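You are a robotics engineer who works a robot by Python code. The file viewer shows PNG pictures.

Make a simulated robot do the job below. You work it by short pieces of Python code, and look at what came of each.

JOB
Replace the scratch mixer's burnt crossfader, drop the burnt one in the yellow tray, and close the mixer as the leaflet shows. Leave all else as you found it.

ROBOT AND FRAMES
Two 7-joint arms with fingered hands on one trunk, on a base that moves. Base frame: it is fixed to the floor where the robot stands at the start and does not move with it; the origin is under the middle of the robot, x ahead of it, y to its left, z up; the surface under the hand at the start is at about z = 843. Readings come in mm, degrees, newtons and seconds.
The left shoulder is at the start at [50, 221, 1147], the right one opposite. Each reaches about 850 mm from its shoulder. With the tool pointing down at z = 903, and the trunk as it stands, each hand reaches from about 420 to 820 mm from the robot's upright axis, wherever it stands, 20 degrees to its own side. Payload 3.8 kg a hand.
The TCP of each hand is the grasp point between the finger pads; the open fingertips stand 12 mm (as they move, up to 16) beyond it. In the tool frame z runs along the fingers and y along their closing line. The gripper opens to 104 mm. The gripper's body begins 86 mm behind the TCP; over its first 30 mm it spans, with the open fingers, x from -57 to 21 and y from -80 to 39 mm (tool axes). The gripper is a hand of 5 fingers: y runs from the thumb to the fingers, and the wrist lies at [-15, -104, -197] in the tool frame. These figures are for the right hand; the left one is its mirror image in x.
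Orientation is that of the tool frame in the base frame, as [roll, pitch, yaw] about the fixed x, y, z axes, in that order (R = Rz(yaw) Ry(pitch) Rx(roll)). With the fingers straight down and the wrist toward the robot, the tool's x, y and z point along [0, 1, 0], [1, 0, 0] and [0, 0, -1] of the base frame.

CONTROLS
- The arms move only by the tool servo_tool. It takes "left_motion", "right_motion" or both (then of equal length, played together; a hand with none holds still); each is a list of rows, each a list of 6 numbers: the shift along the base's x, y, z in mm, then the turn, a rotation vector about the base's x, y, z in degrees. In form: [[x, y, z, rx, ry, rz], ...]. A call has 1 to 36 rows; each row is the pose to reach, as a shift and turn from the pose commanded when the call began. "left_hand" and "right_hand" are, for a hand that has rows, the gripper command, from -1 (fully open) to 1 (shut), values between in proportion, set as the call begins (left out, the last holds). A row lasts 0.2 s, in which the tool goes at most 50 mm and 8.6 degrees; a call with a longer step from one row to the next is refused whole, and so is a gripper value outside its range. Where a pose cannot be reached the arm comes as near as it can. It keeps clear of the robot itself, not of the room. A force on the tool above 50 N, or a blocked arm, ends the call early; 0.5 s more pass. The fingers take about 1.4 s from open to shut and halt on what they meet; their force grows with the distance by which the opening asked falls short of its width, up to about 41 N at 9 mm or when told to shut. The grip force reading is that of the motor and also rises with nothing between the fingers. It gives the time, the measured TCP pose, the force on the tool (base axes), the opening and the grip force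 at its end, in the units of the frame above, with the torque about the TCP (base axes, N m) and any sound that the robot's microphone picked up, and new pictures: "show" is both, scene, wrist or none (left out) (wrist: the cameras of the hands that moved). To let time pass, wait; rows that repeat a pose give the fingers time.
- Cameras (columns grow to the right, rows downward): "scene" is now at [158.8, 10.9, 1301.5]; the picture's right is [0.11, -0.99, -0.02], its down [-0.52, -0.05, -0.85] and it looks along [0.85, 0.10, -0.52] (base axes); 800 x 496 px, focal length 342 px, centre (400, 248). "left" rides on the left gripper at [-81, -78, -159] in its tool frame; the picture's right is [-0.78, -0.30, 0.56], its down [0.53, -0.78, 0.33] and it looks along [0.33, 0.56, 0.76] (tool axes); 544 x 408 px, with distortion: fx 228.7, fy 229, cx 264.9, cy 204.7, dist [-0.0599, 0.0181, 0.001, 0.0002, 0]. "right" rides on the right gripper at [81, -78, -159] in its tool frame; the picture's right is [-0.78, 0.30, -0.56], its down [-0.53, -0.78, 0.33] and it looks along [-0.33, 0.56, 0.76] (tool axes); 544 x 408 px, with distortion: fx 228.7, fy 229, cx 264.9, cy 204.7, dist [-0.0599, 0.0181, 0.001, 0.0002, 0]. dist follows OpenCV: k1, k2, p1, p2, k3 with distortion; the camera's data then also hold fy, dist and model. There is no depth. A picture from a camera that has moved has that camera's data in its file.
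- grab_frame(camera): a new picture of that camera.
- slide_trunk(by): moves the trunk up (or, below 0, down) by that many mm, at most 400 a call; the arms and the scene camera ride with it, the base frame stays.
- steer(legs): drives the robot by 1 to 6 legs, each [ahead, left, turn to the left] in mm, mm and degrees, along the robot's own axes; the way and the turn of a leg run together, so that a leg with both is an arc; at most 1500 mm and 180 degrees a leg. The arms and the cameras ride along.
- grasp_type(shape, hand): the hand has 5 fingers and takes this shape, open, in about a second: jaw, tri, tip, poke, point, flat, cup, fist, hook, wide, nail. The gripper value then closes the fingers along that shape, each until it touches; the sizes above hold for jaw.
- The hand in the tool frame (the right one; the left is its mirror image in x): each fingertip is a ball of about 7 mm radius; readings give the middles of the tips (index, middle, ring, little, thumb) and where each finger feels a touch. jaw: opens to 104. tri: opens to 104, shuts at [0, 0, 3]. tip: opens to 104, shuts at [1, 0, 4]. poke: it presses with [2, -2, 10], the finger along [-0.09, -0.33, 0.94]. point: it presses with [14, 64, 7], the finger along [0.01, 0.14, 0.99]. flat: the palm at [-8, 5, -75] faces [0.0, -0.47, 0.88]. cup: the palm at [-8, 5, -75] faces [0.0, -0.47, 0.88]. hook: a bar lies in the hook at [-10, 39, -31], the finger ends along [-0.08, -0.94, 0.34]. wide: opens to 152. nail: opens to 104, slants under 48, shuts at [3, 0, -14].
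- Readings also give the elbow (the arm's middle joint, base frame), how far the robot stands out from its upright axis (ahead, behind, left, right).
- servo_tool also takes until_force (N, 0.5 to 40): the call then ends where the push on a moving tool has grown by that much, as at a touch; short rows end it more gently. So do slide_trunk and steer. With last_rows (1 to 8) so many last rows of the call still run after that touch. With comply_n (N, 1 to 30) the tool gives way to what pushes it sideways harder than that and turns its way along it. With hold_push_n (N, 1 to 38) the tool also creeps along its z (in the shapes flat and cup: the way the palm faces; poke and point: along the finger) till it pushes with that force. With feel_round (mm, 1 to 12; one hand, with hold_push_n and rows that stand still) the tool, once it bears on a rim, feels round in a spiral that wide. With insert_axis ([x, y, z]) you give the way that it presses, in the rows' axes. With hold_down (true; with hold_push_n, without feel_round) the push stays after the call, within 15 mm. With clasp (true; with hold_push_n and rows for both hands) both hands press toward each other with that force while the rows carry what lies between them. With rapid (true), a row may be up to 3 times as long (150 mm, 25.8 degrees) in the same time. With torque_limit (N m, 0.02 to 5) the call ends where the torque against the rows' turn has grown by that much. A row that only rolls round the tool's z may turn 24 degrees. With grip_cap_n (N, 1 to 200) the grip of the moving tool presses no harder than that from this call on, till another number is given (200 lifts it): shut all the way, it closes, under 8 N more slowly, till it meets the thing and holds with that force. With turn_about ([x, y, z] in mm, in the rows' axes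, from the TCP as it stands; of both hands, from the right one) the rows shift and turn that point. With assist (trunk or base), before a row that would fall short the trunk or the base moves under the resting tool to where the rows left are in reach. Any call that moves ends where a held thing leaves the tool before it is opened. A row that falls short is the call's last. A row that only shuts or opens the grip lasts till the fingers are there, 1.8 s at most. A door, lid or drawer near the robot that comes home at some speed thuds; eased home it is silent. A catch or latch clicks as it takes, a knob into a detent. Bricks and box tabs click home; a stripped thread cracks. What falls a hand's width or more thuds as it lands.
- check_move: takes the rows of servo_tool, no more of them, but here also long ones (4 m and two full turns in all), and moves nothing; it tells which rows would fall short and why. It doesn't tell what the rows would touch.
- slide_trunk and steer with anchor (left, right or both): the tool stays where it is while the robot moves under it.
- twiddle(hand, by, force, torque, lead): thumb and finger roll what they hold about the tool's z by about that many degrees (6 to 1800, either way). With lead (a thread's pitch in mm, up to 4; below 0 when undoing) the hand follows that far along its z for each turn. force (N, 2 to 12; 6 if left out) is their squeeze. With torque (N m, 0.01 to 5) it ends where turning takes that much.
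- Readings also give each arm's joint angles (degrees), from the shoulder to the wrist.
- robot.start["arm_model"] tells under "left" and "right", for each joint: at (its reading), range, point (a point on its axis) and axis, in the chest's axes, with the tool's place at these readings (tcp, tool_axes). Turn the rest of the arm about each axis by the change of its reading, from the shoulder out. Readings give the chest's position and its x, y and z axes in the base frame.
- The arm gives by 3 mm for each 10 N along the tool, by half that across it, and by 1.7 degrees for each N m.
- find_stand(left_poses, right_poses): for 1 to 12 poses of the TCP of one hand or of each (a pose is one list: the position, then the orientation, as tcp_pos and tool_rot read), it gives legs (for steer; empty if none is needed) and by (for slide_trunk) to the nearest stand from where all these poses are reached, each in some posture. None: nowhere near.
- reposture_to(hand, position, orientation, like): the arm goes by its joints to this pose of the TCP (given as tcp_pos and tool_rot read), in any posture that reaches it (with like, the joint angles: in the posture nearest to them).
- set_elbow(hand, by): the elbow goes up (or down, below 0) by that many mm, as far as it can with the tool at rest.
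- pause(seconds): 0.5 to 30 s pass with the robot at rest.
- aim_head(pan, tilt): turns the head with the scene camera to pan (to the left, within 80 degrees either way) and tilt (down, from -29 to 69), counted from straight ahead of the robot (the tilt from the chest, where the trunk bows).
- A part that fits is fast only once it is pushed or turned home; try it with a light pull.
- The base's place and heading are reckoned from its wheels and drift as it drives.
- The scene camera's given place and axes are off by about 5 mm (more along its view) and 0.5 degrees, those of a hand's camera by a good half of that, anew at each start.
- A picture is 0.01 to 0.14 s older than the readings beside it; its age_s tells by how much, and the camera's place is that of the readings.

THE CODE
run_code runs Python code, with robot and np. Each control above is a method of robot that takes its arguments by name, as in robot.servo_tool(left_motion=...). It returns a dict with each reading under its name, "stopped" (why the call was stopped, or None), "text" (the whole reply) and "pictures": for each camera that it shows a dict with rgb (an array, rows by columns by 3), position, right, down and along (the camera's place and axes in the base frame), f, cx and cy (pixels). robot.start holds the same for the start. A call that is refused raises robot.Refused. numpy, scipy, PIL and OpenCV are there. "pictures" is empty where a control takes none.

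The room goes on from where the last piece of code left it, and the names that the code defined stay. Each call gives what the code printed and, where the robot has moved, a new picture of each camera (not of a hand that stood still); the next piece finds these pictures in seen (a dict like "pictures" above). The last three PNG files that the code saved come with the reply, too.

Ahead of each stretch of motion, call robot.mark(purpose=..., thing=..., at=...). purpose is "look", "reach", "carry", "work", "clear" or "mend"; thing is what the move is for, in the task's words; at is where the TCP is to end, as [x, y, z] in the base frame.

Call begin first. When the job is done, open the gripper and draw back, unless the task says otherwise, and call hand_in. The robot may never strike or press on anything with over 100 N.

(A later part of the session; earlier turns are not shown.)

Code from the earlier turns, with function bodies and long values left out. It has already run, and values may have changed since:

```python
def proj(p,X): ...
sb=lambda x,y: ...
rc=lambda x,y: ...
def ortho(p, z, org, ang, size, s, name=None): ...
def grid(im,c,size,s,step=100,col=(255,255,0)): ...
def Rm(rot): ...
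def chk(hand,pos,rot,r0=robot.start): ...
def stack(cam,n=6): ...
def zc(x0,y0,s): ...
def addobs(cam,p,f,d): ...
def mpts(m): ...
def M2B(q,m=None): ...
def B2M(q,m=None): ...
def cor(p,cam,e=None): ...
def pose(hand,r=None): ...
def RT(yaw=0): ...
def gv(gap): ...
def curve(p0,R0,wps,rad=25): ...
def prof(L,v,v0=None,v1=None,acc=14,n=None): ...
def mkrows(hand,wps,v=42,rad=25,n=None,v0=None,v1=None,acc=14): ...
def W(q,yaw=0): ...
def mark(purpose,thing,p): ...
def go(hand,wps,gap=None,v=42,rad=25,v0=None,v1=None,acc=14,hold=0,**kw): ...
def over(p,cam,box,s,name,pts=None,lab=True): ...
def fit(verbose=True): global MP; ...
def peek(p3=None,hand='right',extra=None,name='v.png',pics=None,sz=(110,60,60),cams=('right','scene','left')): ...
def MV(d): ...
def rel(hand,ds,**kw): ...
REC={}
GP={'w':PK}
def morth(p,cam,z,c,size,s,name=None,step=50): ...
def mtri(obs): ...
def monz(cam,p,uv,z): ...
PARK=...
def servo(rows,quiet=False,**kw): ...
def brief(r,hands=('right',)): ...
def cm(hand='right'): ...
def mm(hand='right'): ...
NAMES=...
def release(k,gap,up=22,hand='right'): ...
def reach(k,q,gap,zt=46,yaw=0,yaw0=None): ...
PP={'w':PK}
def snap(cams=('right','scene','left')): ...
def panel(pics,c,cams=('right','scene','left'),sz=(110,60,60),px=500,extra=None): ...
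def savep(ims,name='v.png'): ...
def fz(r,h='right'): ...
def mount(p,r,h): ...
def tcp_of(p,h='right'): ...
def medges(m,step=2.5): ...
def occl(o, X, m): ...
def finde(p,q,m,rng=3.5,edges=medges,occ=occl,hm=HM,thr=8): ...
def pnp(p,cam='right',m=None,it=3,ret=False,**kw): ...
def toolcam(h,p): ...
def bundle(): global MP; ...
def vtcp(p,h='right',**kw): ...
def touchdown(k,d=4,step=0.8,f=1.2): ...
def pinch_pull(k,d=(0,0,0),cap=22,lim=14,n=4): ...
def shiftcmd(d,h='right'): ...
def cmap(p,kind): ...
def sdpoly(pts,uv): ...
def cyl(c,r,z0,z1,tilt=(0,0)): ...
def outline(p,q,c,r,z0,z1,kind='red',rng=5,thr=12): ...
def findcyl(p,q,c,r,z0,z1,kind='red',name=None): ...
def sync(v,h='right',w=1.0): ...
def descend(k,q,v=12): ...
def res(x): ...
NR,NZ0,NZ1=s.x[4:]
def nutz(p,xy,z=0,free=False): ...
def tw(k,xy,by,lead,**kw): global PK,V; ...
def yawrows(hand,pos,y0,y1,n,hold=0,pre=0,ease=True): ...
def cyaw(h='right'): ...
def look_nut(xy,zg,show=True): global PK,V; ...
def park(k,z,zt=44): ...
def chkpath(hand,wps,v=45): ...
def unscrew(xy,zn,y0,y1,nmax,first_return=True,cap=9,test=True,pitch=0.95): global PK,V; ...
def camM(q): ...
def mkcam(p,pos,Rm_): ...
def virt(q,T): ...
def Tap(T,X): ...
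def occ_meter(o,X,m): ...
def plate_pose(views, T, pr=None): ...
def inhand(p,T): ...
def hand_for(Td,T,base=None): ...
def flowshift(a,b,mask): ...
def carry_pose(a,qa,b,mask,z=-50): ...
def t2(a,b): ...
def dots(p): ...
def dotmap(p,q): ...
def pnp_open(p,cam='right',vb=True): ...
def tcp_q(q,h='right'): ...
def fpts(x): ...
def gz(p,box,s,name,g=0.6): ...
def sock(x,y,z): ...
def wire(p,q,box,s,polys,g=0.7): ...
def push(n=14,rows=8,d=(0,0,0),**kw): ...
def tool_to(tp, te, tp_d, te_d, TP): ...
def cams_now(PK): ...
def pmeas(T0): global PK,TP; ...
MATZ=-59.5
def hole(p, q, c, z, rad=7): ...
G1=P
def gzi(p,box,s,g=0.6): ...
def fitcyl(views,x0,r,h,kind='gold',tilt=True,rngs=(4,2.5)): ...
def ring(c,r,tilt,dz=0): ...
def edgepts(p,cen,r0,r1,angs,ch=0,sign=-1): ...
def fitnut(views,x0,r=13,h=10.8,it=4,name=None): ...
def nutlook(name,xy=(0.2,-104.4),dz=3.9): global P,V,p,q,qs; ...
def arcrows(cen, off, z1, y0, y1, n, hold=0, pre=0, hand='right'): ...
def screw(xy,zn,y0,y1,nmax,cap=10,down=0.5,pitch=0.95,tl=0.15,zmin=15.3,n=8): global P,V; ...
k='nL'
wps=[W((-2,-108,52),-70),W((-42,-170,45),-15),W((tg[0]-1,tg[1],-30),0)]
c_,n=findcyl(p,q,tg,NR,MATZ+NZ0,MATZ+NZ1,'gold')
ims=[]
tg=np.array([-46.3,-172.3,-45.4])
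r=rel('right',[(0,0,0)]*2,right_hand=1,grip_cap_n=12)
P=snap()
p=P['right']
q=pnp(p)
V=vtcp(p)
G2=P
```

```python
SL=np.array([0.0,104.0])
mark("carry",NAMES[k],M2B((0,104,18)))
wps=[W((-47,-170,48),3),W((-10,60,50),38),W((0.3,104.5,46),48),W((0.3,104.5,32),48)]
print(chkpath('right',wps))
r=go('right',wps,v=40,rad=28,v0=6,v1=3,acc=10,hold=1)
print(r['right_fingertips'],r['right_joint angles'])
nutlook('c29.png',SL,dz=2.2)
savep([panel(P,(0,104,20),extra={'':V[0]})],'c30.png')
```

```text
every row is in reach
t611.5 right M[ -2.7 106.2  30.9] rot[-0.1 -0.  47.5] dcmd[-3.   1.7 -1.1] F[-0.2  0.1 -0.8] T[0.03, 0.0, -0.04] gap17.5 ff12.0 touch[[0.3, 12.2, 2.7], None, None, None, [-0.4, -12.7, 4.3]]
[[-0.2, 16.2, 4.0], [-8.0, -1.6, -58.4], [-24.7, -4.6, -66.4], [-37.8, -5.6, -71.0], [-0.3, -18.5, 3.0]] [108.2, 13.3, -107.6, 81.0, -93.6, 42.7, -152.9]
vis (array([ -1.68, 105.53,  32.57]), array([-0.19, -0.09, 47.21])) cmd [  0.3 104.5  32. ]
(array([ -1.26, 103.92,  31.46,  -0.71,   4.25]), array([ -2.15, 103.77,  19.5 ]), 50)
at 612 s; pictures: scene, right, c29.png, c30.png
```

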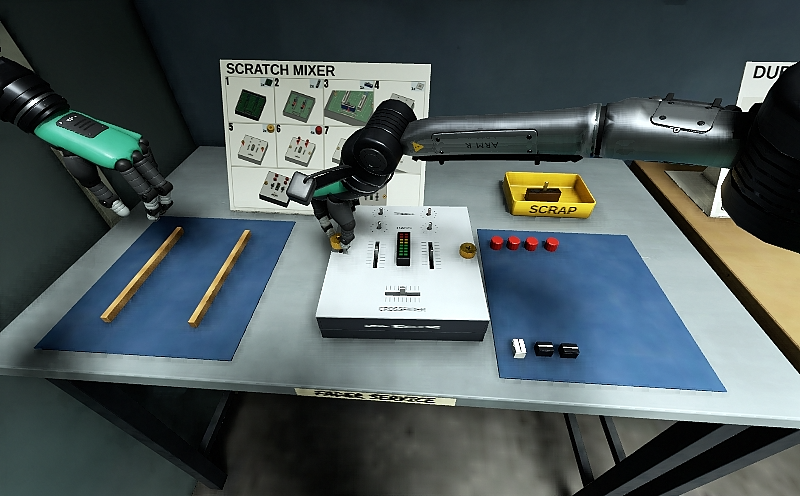

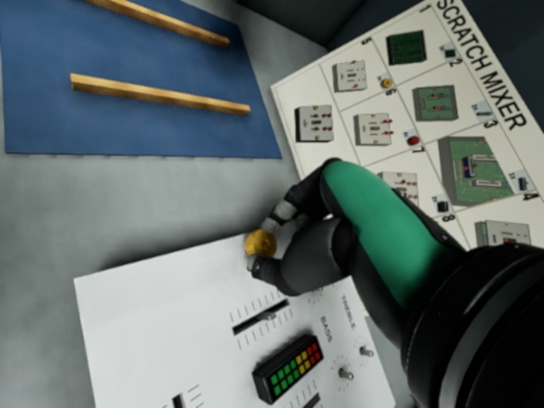

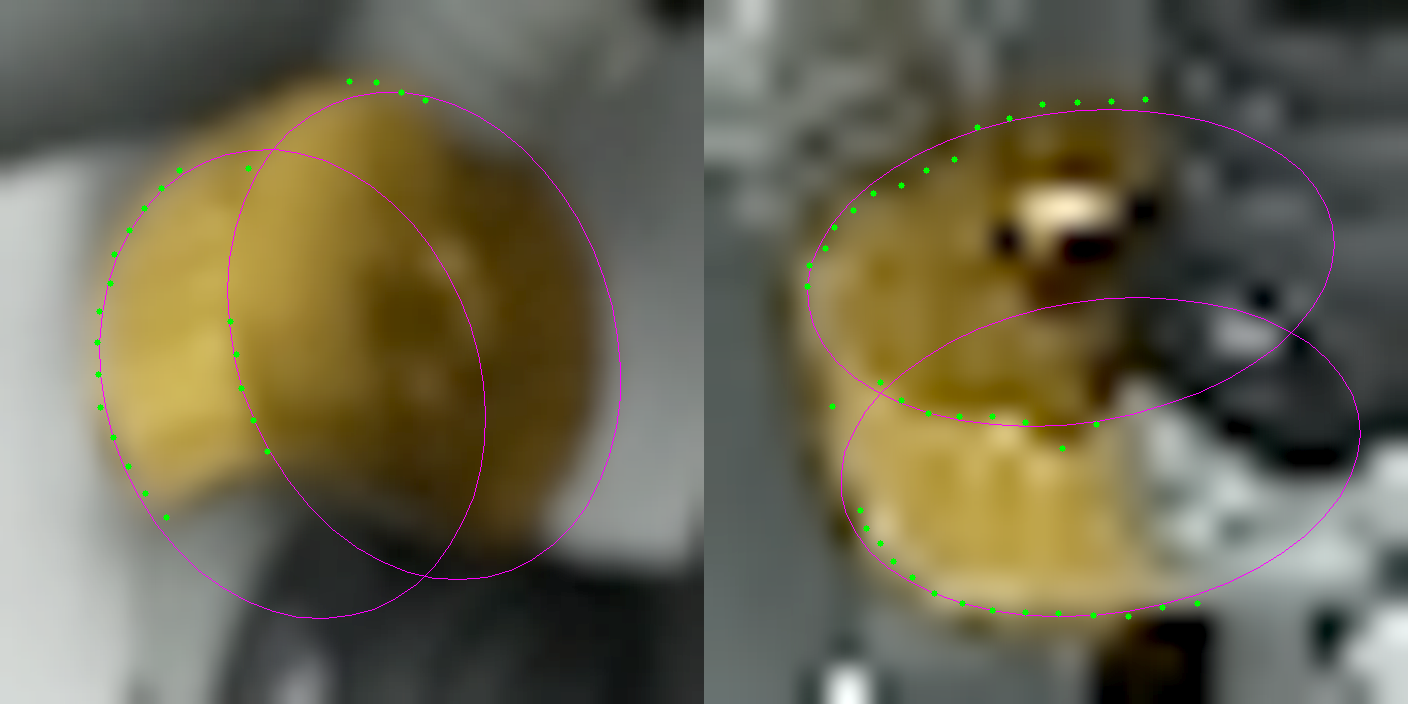

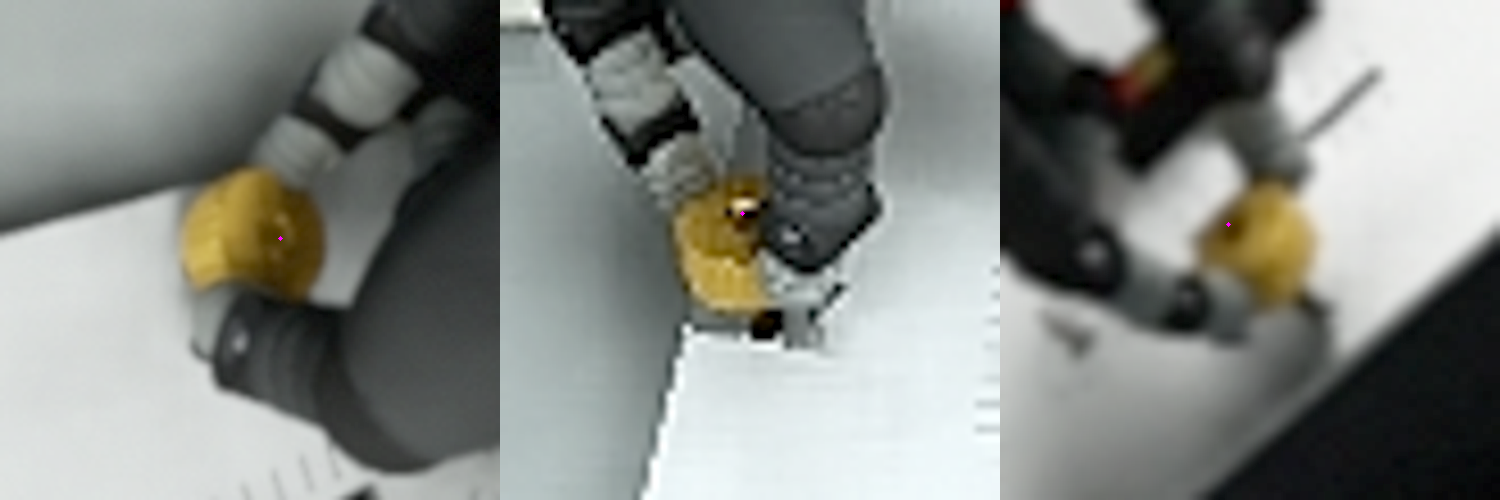

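```python
SL=np.array([0.1,103.8]);d=(1.7,-0.2)
rows=[(d[0]*.6,d[1]*.6,-1),(d[0],d[1],-2.5)]+[(d[0],d[1],-z) for z in (4,5.5,7,9,11,13,15,16.5)]
r=rel('right',rows,until_force=3.5)
nutlook('c31.png',SL,dz=2.0)
```

```text
t613.5 right M[  0.3 106.5  25.7] rot[-0.1  0.1 47.4] dcmd[-1.7  2.2  0. ] F[-0.3 -0.9 -1.1] T[-0.03, 0.03, 0.01] gap17.4 ff12.1 touch[[-0.1, 12.5, 4.5], None, None, None, [0.1, -13.1, 2.8]]
   | stopped in row 7 (right hand): the force on the tool changed by as much as was asked; the commanded pose now lies on the row's line, as far along as the tool got
vis (array([  0.58, 104.63,  25.89]), array([-0.26,  0.01, 47.12])) cmd [  2.   104.3   25.67]
(array([  1.21, 103.12,  24.35,  -2.27,   6.12]), array([ -0.07, 102.65,  12.43]), 52)
at 614 s; pictures: scene, right, c31.png
```

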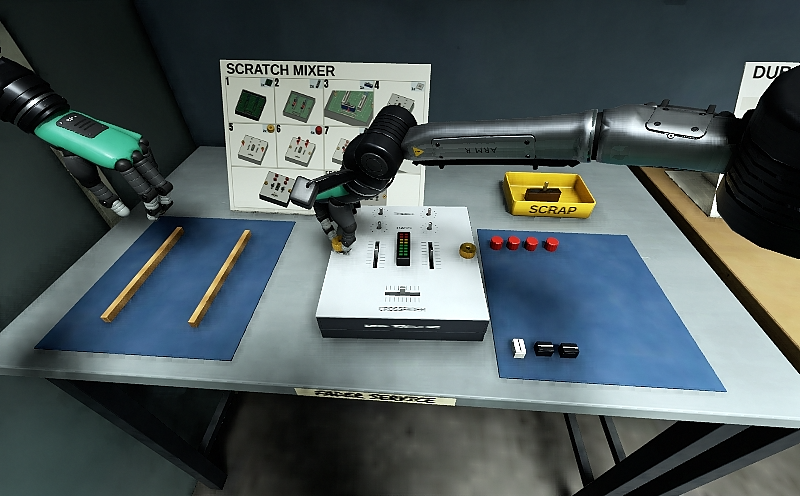

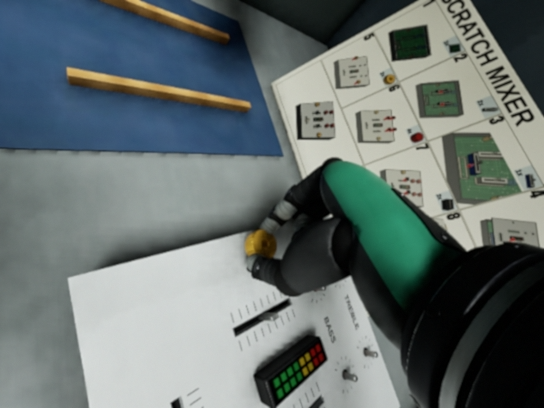

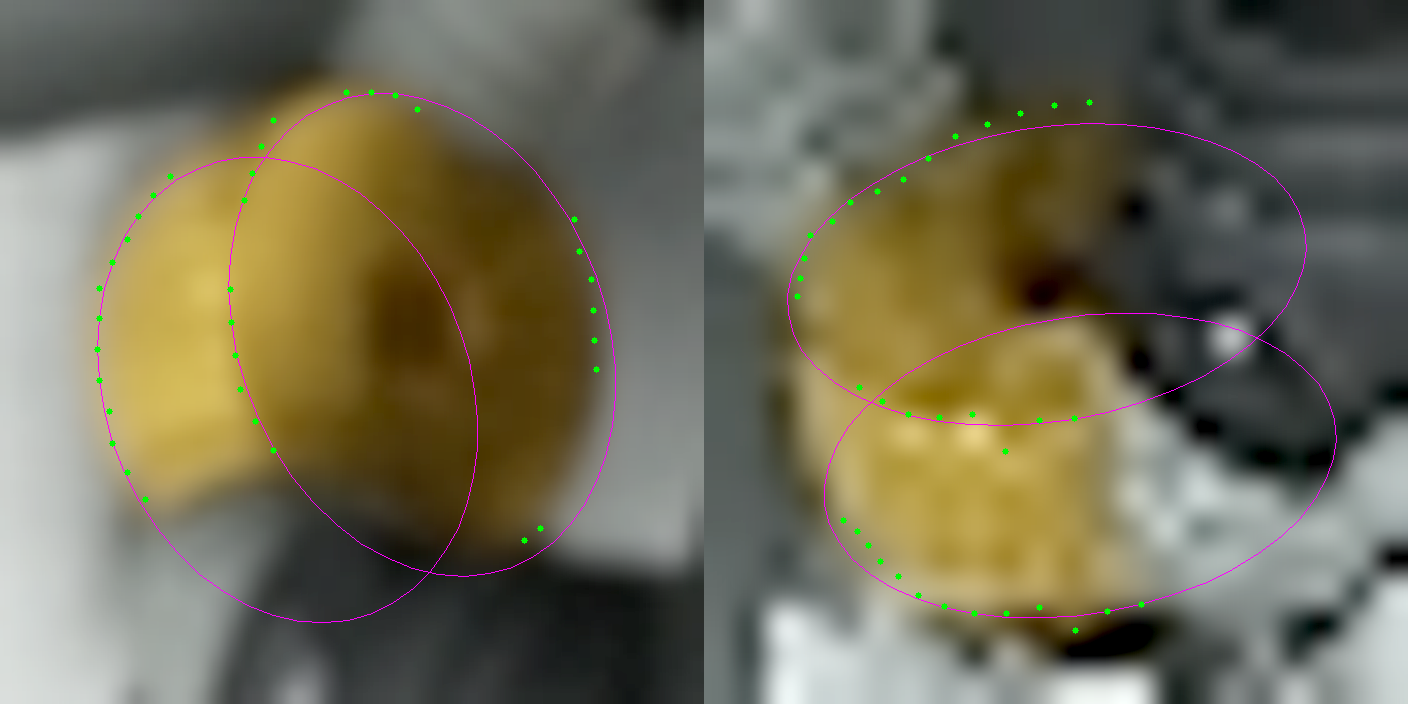

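```python
d=(-0.7,0.8)
rows=[(d[0],d[1],0.3)]+[(d[0],d[1],-z) for z in (0.5,1.5,3,5,7,9,10.5)]
r=rel('right',rows,until_force=4)
nutlook('c32.png',SL,dz=2.0)
```

```text
t615.8 right M[ -0.3 106.5  18.2] rot[-0.1 -0.  47.4] dcmd[-1.6  1.4  0. ] F[-0.4 -2.1  0.5] T[0.04, 0.01, 0.01] gap17.0 ff12.1 touch[[0.1, 10.9, 4.7], None, None, None, [-0.1, -12.7, 3.0]]
   | stopped in row 8 (right hand): the force on the tool changed by as much as was asked; the commanded pose now lies on the row's line, as far along as the tool got
vis (array([  0.02, 104.94,  18.94]), array([-0.33,  0.11, 47.1 ])) cmd [  1.3  105.1   18.17]
(array([  0.42, 103.35,  17.93,  -7.21,   4.89]), array([ -0.6 , 101.84,   6.07]), 47)
at 616 s; pictures: scene, right, c32.png
```

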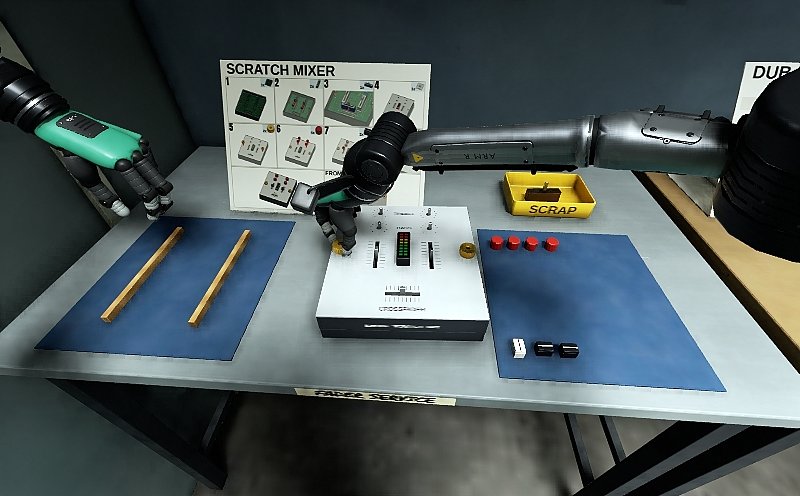

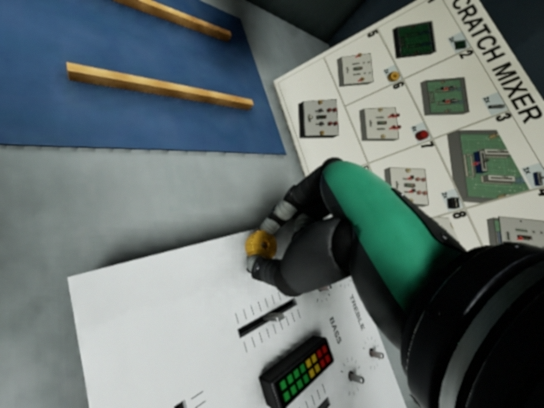

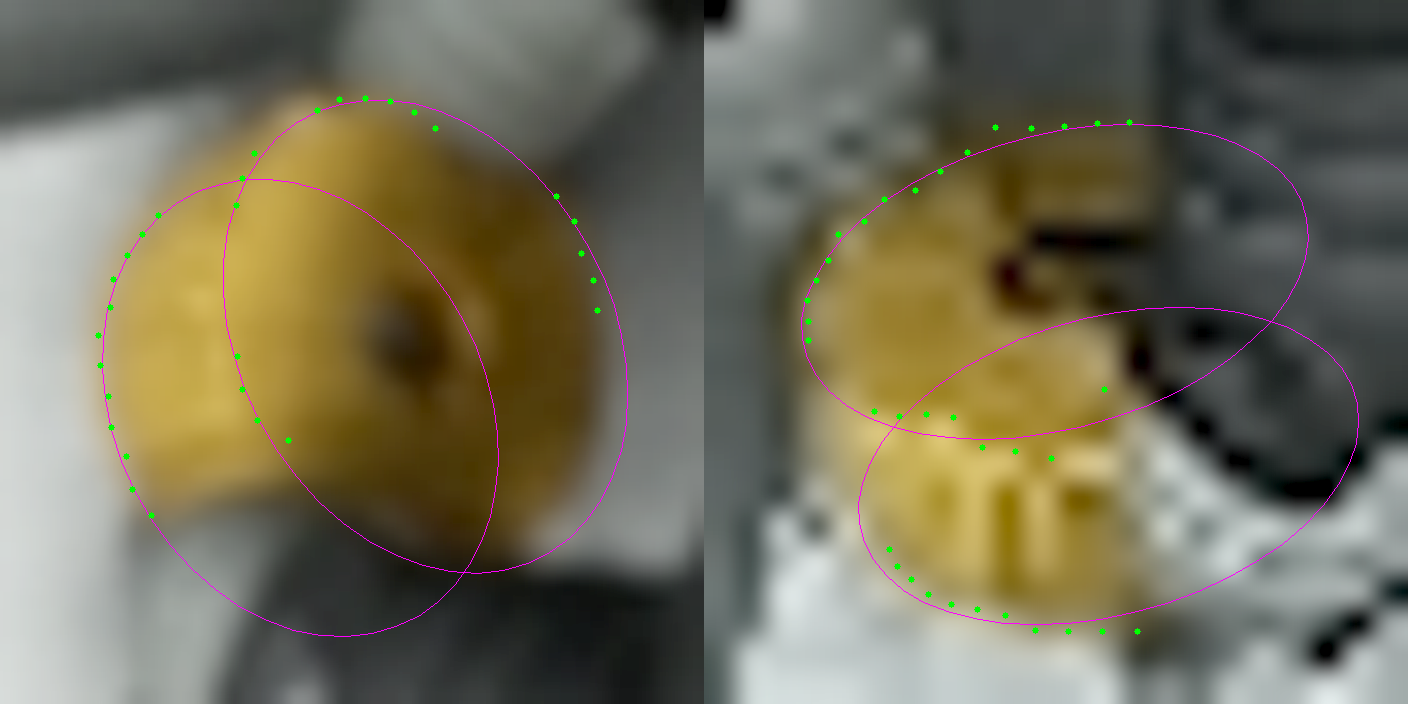

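```python
sync(V[0]);mark("work",NAMES[k],M2B((0,104,17.5)))
r=servo({'right':arcrows(SL,(-0.9,-0.5),V[0][2]-1.4,cyaw(),-52,8,hold=1)},torque_limit=0.2)
print(r['right_joint angles'])
P=snap();V=vtcp(P['right']);print(V,cm());a=panel(P,(0,104,12),extra={'':V[0]})
if not r['stopped']:
    zn,st=screw(SL,3.5,48,-52,3,down=0.9);print(zn,st)
P=snap();savep([a,panel(P,(0,104,12))],'c33.png')
```

```text
t617.7 right M[  1.7 105.4  19.3] rot[ -0.    0.1 -52.4] dcmd[0.7 2.  1.7] F[ 1.4 -0.6  3.4] T[0.01, 0.01, 0.07] gap17.7 ff12.2 touch[[0.0, 12.0, 4.3], None, None, None, [0.7, -13.1, 3.1]]
[96.5, -18.1, -96.7, 45.0, -119.5, 101.4, -65.2]
(array([  1.68, 103.52,  18.9 ]), array([ -0.1 ,   0.04, -52.76])) [  1.05 103.4   17.54]
623.6 before: vis [  0.14 104.96  17.74] nut 3.72 47 | F [-0.6 -1.4  0.6] [0.0, 0.02, 0.01] gap 19.7 yaw -52 [-124.5, 103.0, -65.8] 1159.5
629.7 before: vis [  1.43 104.23  17.12] nut 3.71 44 | F [-1.6 -2.7 -0.6] [-0.04, 0.02, 0.06] gap 18.5 yaw -52 [-122.4, 102.6, -65.1] 1157.7
635.9 before: vis [  0.17 103.49  17.54] nut 3.18 44 | F [-2.   0.2  2.6] [-0.01, 0.0, 0.08] gap 20.1 yaw -52 [-123.2, 102.7, -65.7] 1159.0
2.7083333333333335 on
at 636 s; pictures: scene, right, c33.png
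```

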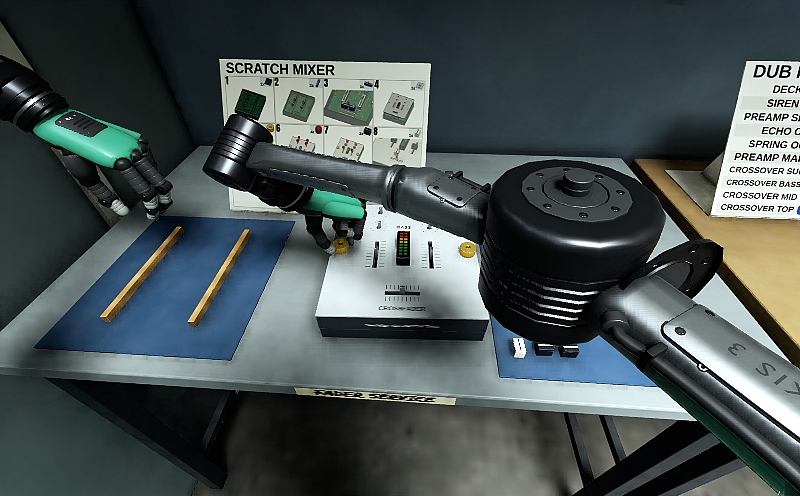

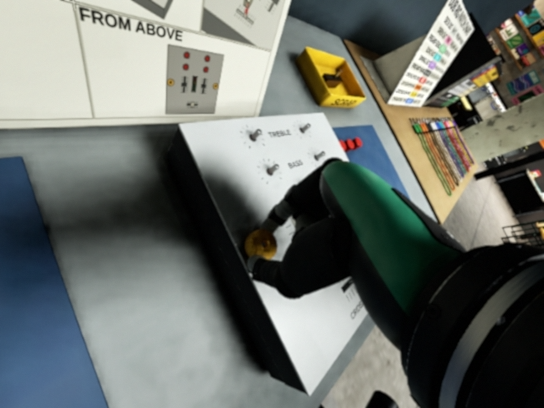

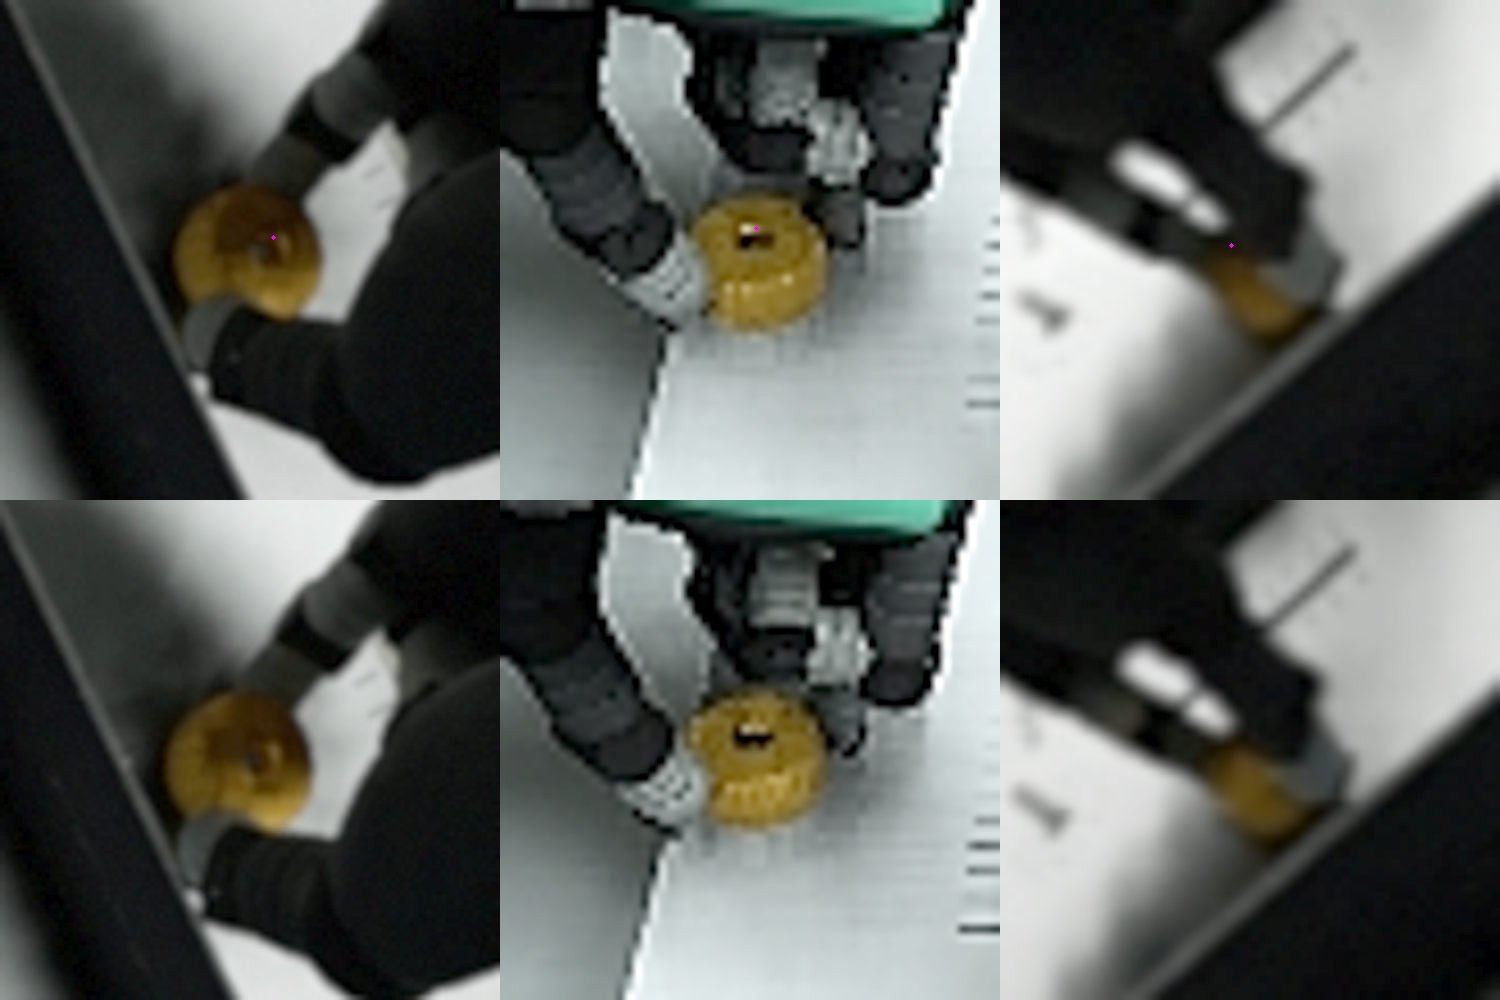

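```python
zn,st=screw(SL,3.0,48,-52,5,down=0.4,tl=0.14,cap=11);print(zn,st)
P=snap();savep([panel(P,(0,104,12))],'c34.png')
```

```text
642.5 before: vis [  0.87 102.39  16.61] nut 2.67 46 | F [-1.  -2.4  0.4] [-0.03, 0.01, 0.06] gap 19.9 yaw -52 [-122.0, 102.6, -64.2] 1159.0
648.2 before: vis [ -0.37 103.9   16.61] nut 2.52 44 | F [ 2.2 -1.2  1.3] [-0.05, -0.02, 0.01] gap 20.6 yaw -52 [-124.8, 103.5, -65.6] 1159.8
654.2 before: vis [ -0.04 103.28  15.94] nut 2.5 44 | F [ 0.6 -1.2  0.3] [-0.06, -0.01, 0.03] gap 17.2 yaw -52 [-122.8, 102.8, -64.9] 1157.6
660.2 before: vis [ -0.14 104.63  17.03] nut 2.19 46 | F [ 2.  -1.9  0.7] [0.05, 0.0, 0.01] gap 21.6 yaw -52 [-123.4, 102.9, -65.3] 1159.9
666.1 before: vis [ -0.82 104.7   15.31] nut 1.97 44 | F [ 4.8  1.4 -0.2] [-0.02, -0.01, 0.07] gap 20.3 yaw -52 [-121.9, 102.2, -65.0] 1161.1
1.6805555555555558 on
at 666 s; pictures: scene, c34.png
```

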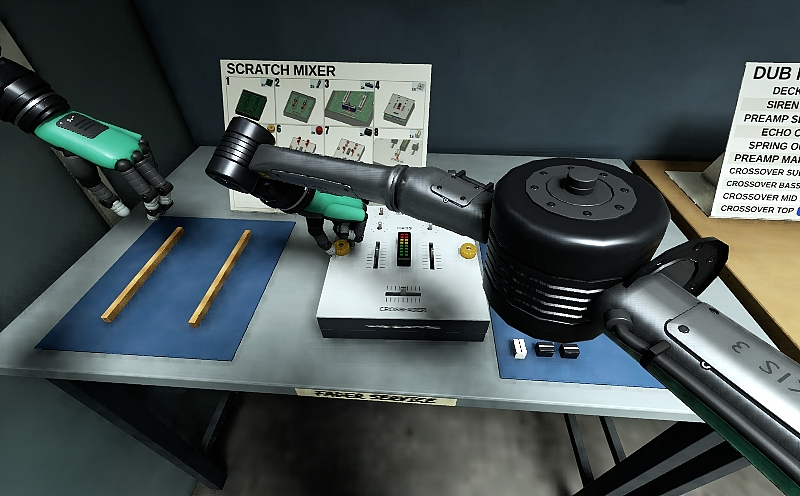

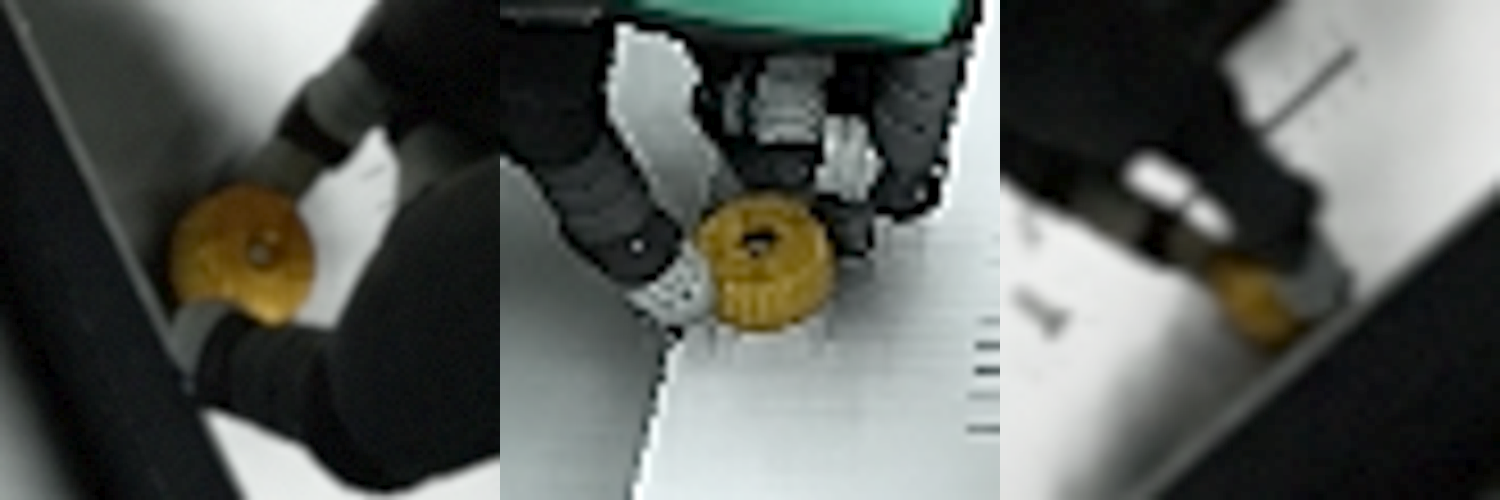

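```python
zn,st=screw(SL,1.8,48,-52,9,down=0.2,tl=0.16,cap=14,zmin=15.4);print(zn,st)
P=snap();savep([panel(P,(0,104,12))],'c35.png')
```

```text
672.5 before: vis [  0.06 103.07  15.05] nut 1.57 42 | F [3.8 0.9 3.4] [0.04, -0.05, 0.05] gap 20.0 yaw -52 [-125.0, 103.3, -65.4] 1159.3
679.4 before: vis [ -0.08 103.68  15.  ] nut 0.9 46 | F [ 1.5 -1.9  1. ] [-0.03, 0.01, 0.03] gap 17.5 yaw -52 [-123.4, 102.8, -65.0] 1160.0
685.5 before: vis [ -0.25 103.37  15.42] nut 0.86 46 | F [ 2.9 -0.9  1.6] [-0.04, -0.03, 0.04] gap 20.5 yaw -52 [-123.6, 103.0, -65.5] 1159.6
691.5 before: vis [  0.02 102.75  15.45] nut 0.62 48 | F [ 3.4 -2.3  0.6] [-0.04, -0.01, 0.0] gap 18.2 yaw -52 [-122.2, 102.3, -64.8] 1161.0
697.4 before: vis [  0.27 103.61  14.19] nut 0.49 46 | F [-1.6 -1.7 -0.1] [-0.03, 0.0, -0.01] gap 18.9 yaw -52 [-124.8, 103.1, -65.8] 1159.0
703.5 before: vis [ -0.56 104.28  14.95] nut 0.12 44 | F [ 0.9 -1.8 -0.6] [0.02, 0.01, 0.07] gap 22.2 yaw -52 [-122.3, 102.6, -65.1] 1158.1
709.1 before: vis [ -0.13 103.67  15.61] nut 0.02 42 | F [-2.9 -2.   0.2] [0.0, -0.01, 0.08] gap 19.0 yaw -13 [-126.5, 84.4, -87.7] 1158.7
t709.1 right M[  0.4 102.7  15.9] rot[  0.1  -0.1 -12.8] dcmd[0. 0. 0.] F[-0.6 -3.5  0.2] T[0.0, -0.01, 0.08] gap19.0 ff13.9 touch[[0.6, 11.0, 4.3], None, None, None, [-1.9, -12.7, 2.9]]
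   | stopped in row 7 (right hand): the torque grew by the amount asked; the commanded pose is now the measured one
0.2166666666666669 stop
at 709 s; pictures: scene, right, c35.png
```

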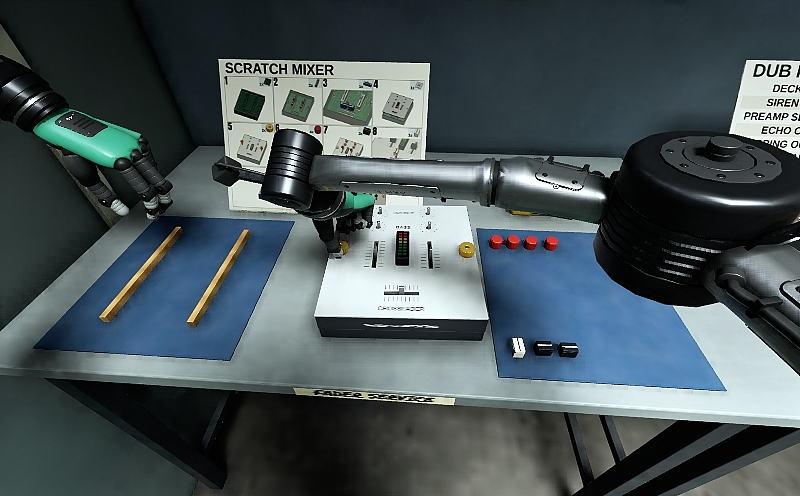

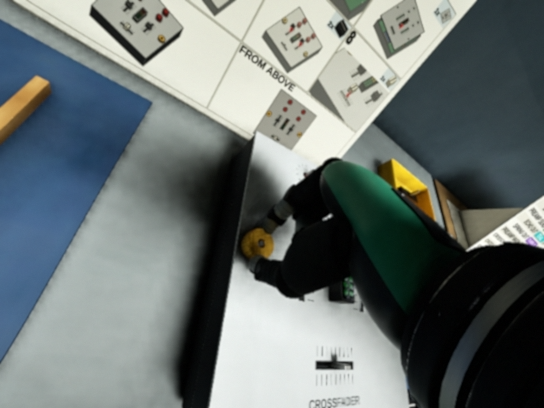

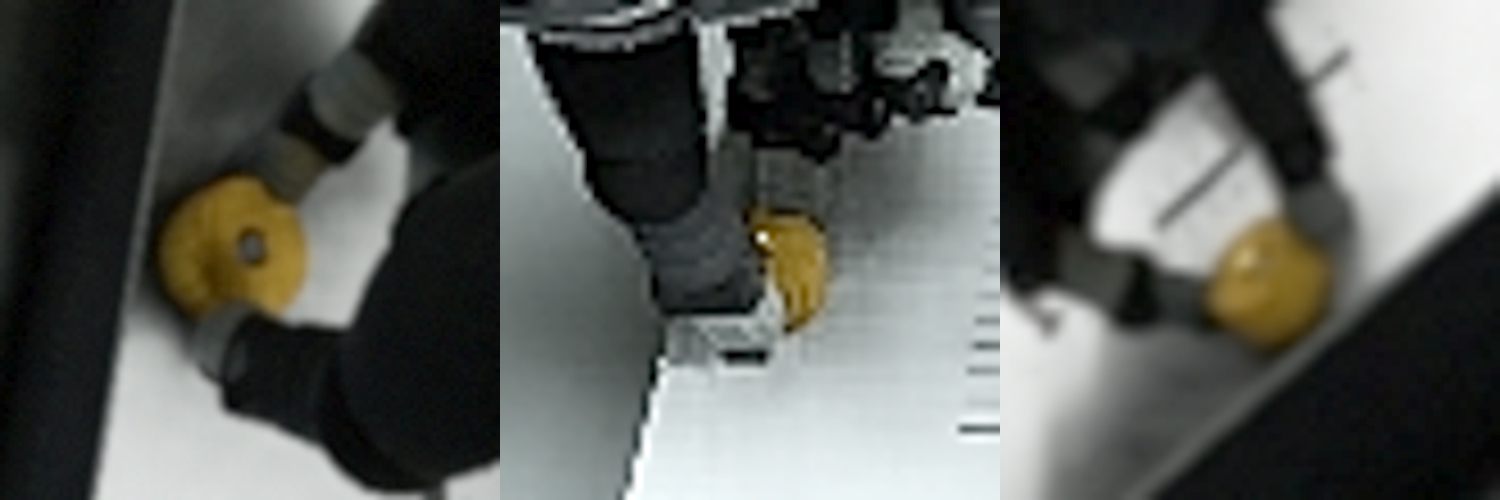

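```python
r=rel('right',[(0,0,0,0,0,-a) for a in (0,4,8,12,16,20,24,28,28,28)],right_hand=1,grip_cap_n=19,torque_limit=0.22)
print(r['right_fingertips'])
P=snap();V=vtcp(P['right']);print(V);savep([panel(P,(0,104,12))],'c36.png')
```

```text
t712.4 right M[ -2.  101.6  14.5] rot[ -0.1  -0.2 -40.7] dcmd[-2.4 -1.  -1.4] Fm[ -6.1 -10.9  -0.1] T[-0.08, 0.05, 0.31] gap18.3 ff19.7 touch[[1.1, 11.3, 4.2], None, None, None, [-1.8, -13.2, 1.6]]
[[0.9, 14.4, 4.4], [-7.7, -3.8, -59.1], [-23.8, -3.6, -65.8], [-37.2, -6.7, -70.7], [-5.0, -15.8, 1.5]]
(array([-0.89, 99.68, 15.68]), array([ -0.08,  -0.53, -41.07]))
at 712 s; pictures: scene, right, c36.png
```

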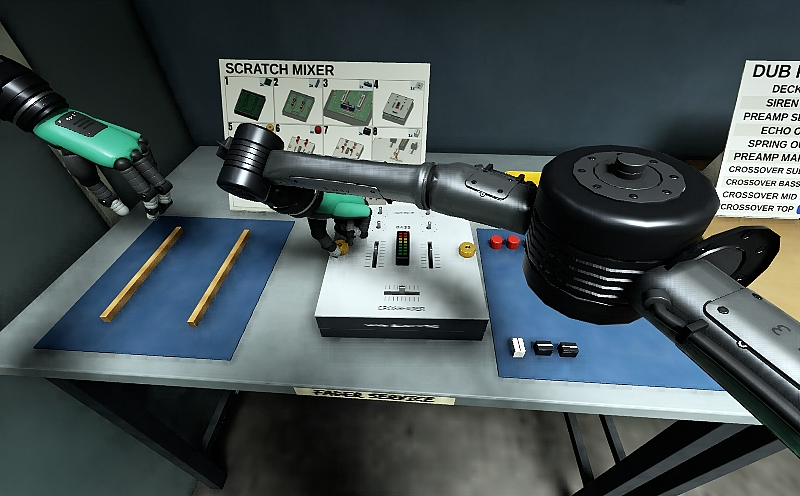

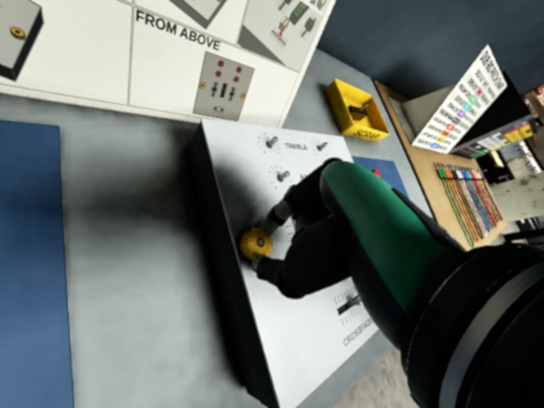

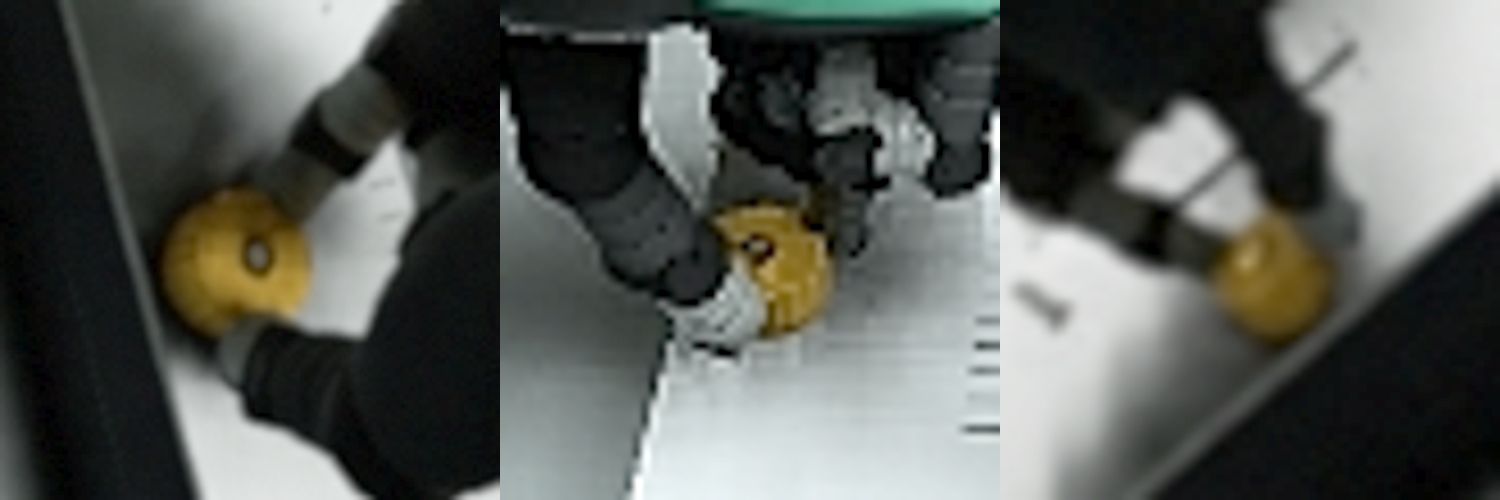

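```python
SH={'kFR':(63,-45),'kBR':(105,-45),'kFL':(63,45),'kBL':(105,45)}
for kk in SH:
    pp=GP[kk]['right'];qq=pnp(pp);print(kk,'seated',findcyl(pp,qq,SH[kk],10.4,2.5,18.4),REC[kk]['gv'])
    pp=PP[kk]['right'];qq=pnp(pp);print('   parked',findcyl(pp,qq,PARK[kk],10.4,MATZ,MATZ+16),vtcp(pp)[0])
ims=[]
for pp in (PP['nR']['right'],G1['right'],PP['nL']['right'],G2['right']):
    qq=pnp(pp);row=[]
    for c0,z1 in (((63,-45),12),((105,-45),12),((0,-104),12),((-5,-45),12)):
        uv=proj(qq,M2B((c0[0],c0[1],6)))[0].astype(int);bx=(uv[0]-18,uv[1]-18,uv[0]+18,uv[1]+18)
        C=cyl(c0,3,0,z1);row.append(wire(pp,qq,bx,9,[C[:40],C[40:]]))
    ims.append(np.hstack(row))
savep(ims,'c37.png')
```

```text
kFR seated (array([ 62.98, -44.21]), 32) [ 63.19 -45.31  15.38]
   parked (array([  84.15, -177.32]), 26) [  82.49 -176.45  -45.11]
kBR seated (array([104.85, -44.45]), 26) [106.05 -44.88  16.65]
   parked (array([  85.55, -209.84]), 27) [  86.66 -208.92  -44.73]
kFL seated (array([62.92, 45.61]), 25) [63.02 43.6  16.27]
   parked (array([  83.85, -242.17]), 19) [  83.17 -244.62  -44.4 ]
kBL seated (array([104.79,  45.54]), 31) [105.6   42.19  16.44]
   parked (array([  84.55, -280.67]), 25) [  85.2  -281.34  -45.64]
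at 712 s; pictures: c37.png
```

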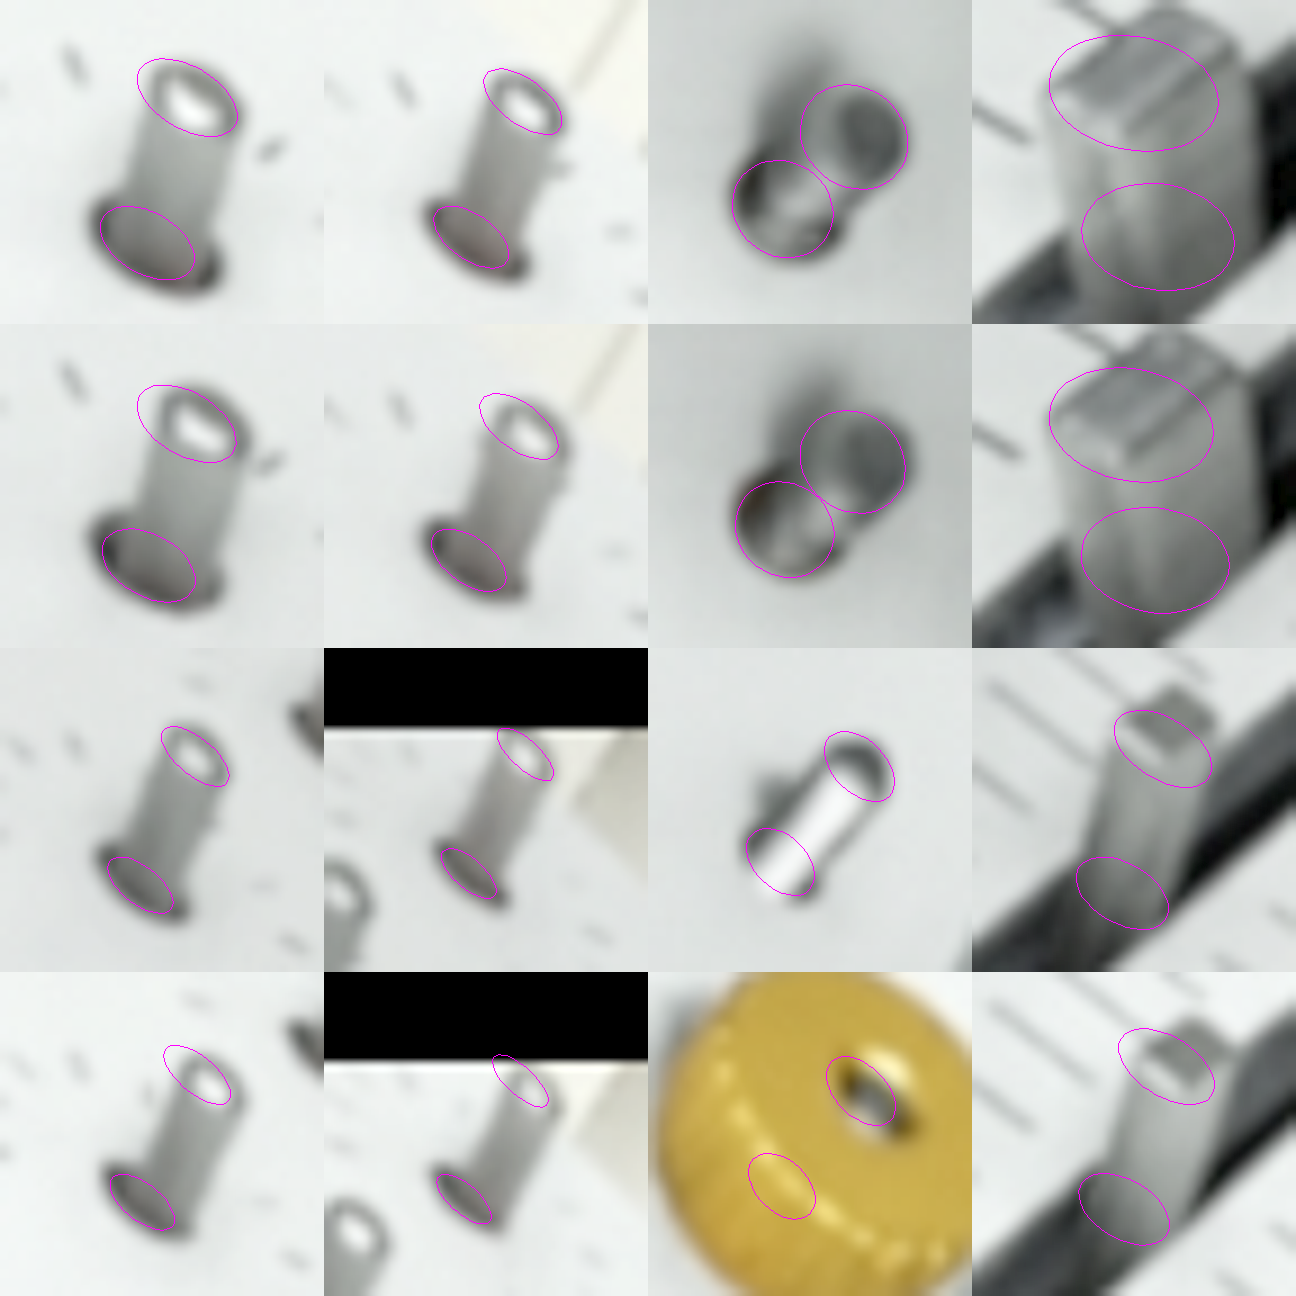

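```python
r=release('nL',34,up=14)
k='kBL';tg=np.array([84.6,-281.3,-45.0])
mark("reach",NAMES[k],M2B(tg))
wps=[W((2,100,58),-36),W((78,-262,45),-2),W((tg[0],tg[1],-24),0)]
print(chkpath('right',wps))
r=go('right',wps,gap=30,v=46,rad=32,v0=12,v1=3,acc=11,hold=1)
def kmeas(tg,z0=MATZ,name=None,h=16):
    global P,p,q,V
    P=snap();p=P['right'];q=pnp(p);V=vtcp(p);c_,n=findcyl(p,q,tg,10.4,z0,z0+h);print('vis',V,'cmd',cm(),'knob',c_,n,'rel',c_-V[0][:2])
    if name:
        C=cyl(c_,10.4,z0,z0+h);uv=proj(q,M2B(C.mean(0)))[0].round().astype(int)
        savep([np.hstack([wire(p,q,(uv[0]-30,uv[1]-30,uv[0]+30,uv[1]+30),500/60,[C[:40],C[40:]]),panel(P,C.mean(0),cams=('scene','left'),sz=(60,60))])],name)
    return c_
c_=kmeas(tg,name='c38.png')
```

```text
t715.3 right M[  0.2 104.2  29.3] rot[ -0.1  -0.2 -40.7] dcmd[-0.2  1.6 -0.6] F[-0.1  0.6  0.3] T[-0.01, 0.01, 0.0] gap34.3 ff0.0 touch
every row is in reach
t719.3 right M[  83.4 -277.9  -26.3] rot[ 0.   0.1 -0.1] dcmd[-1.2  3.4 -2.3] F[ 0.9 -0.6  0.5] T[0.0, -0.04, -0.01] gap30.1 ff0.0 touch
vis (array([  81.77, -278.95,  -26.35]), array([ 0.07, -0.09, -0.39])) cmd [  84.6 -281.3  -24. ] knob [  82.78 -280.8 ] 27 rel [ 1.01 -1.85]
at 719 s; pictures: scene, right, c38.png
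```

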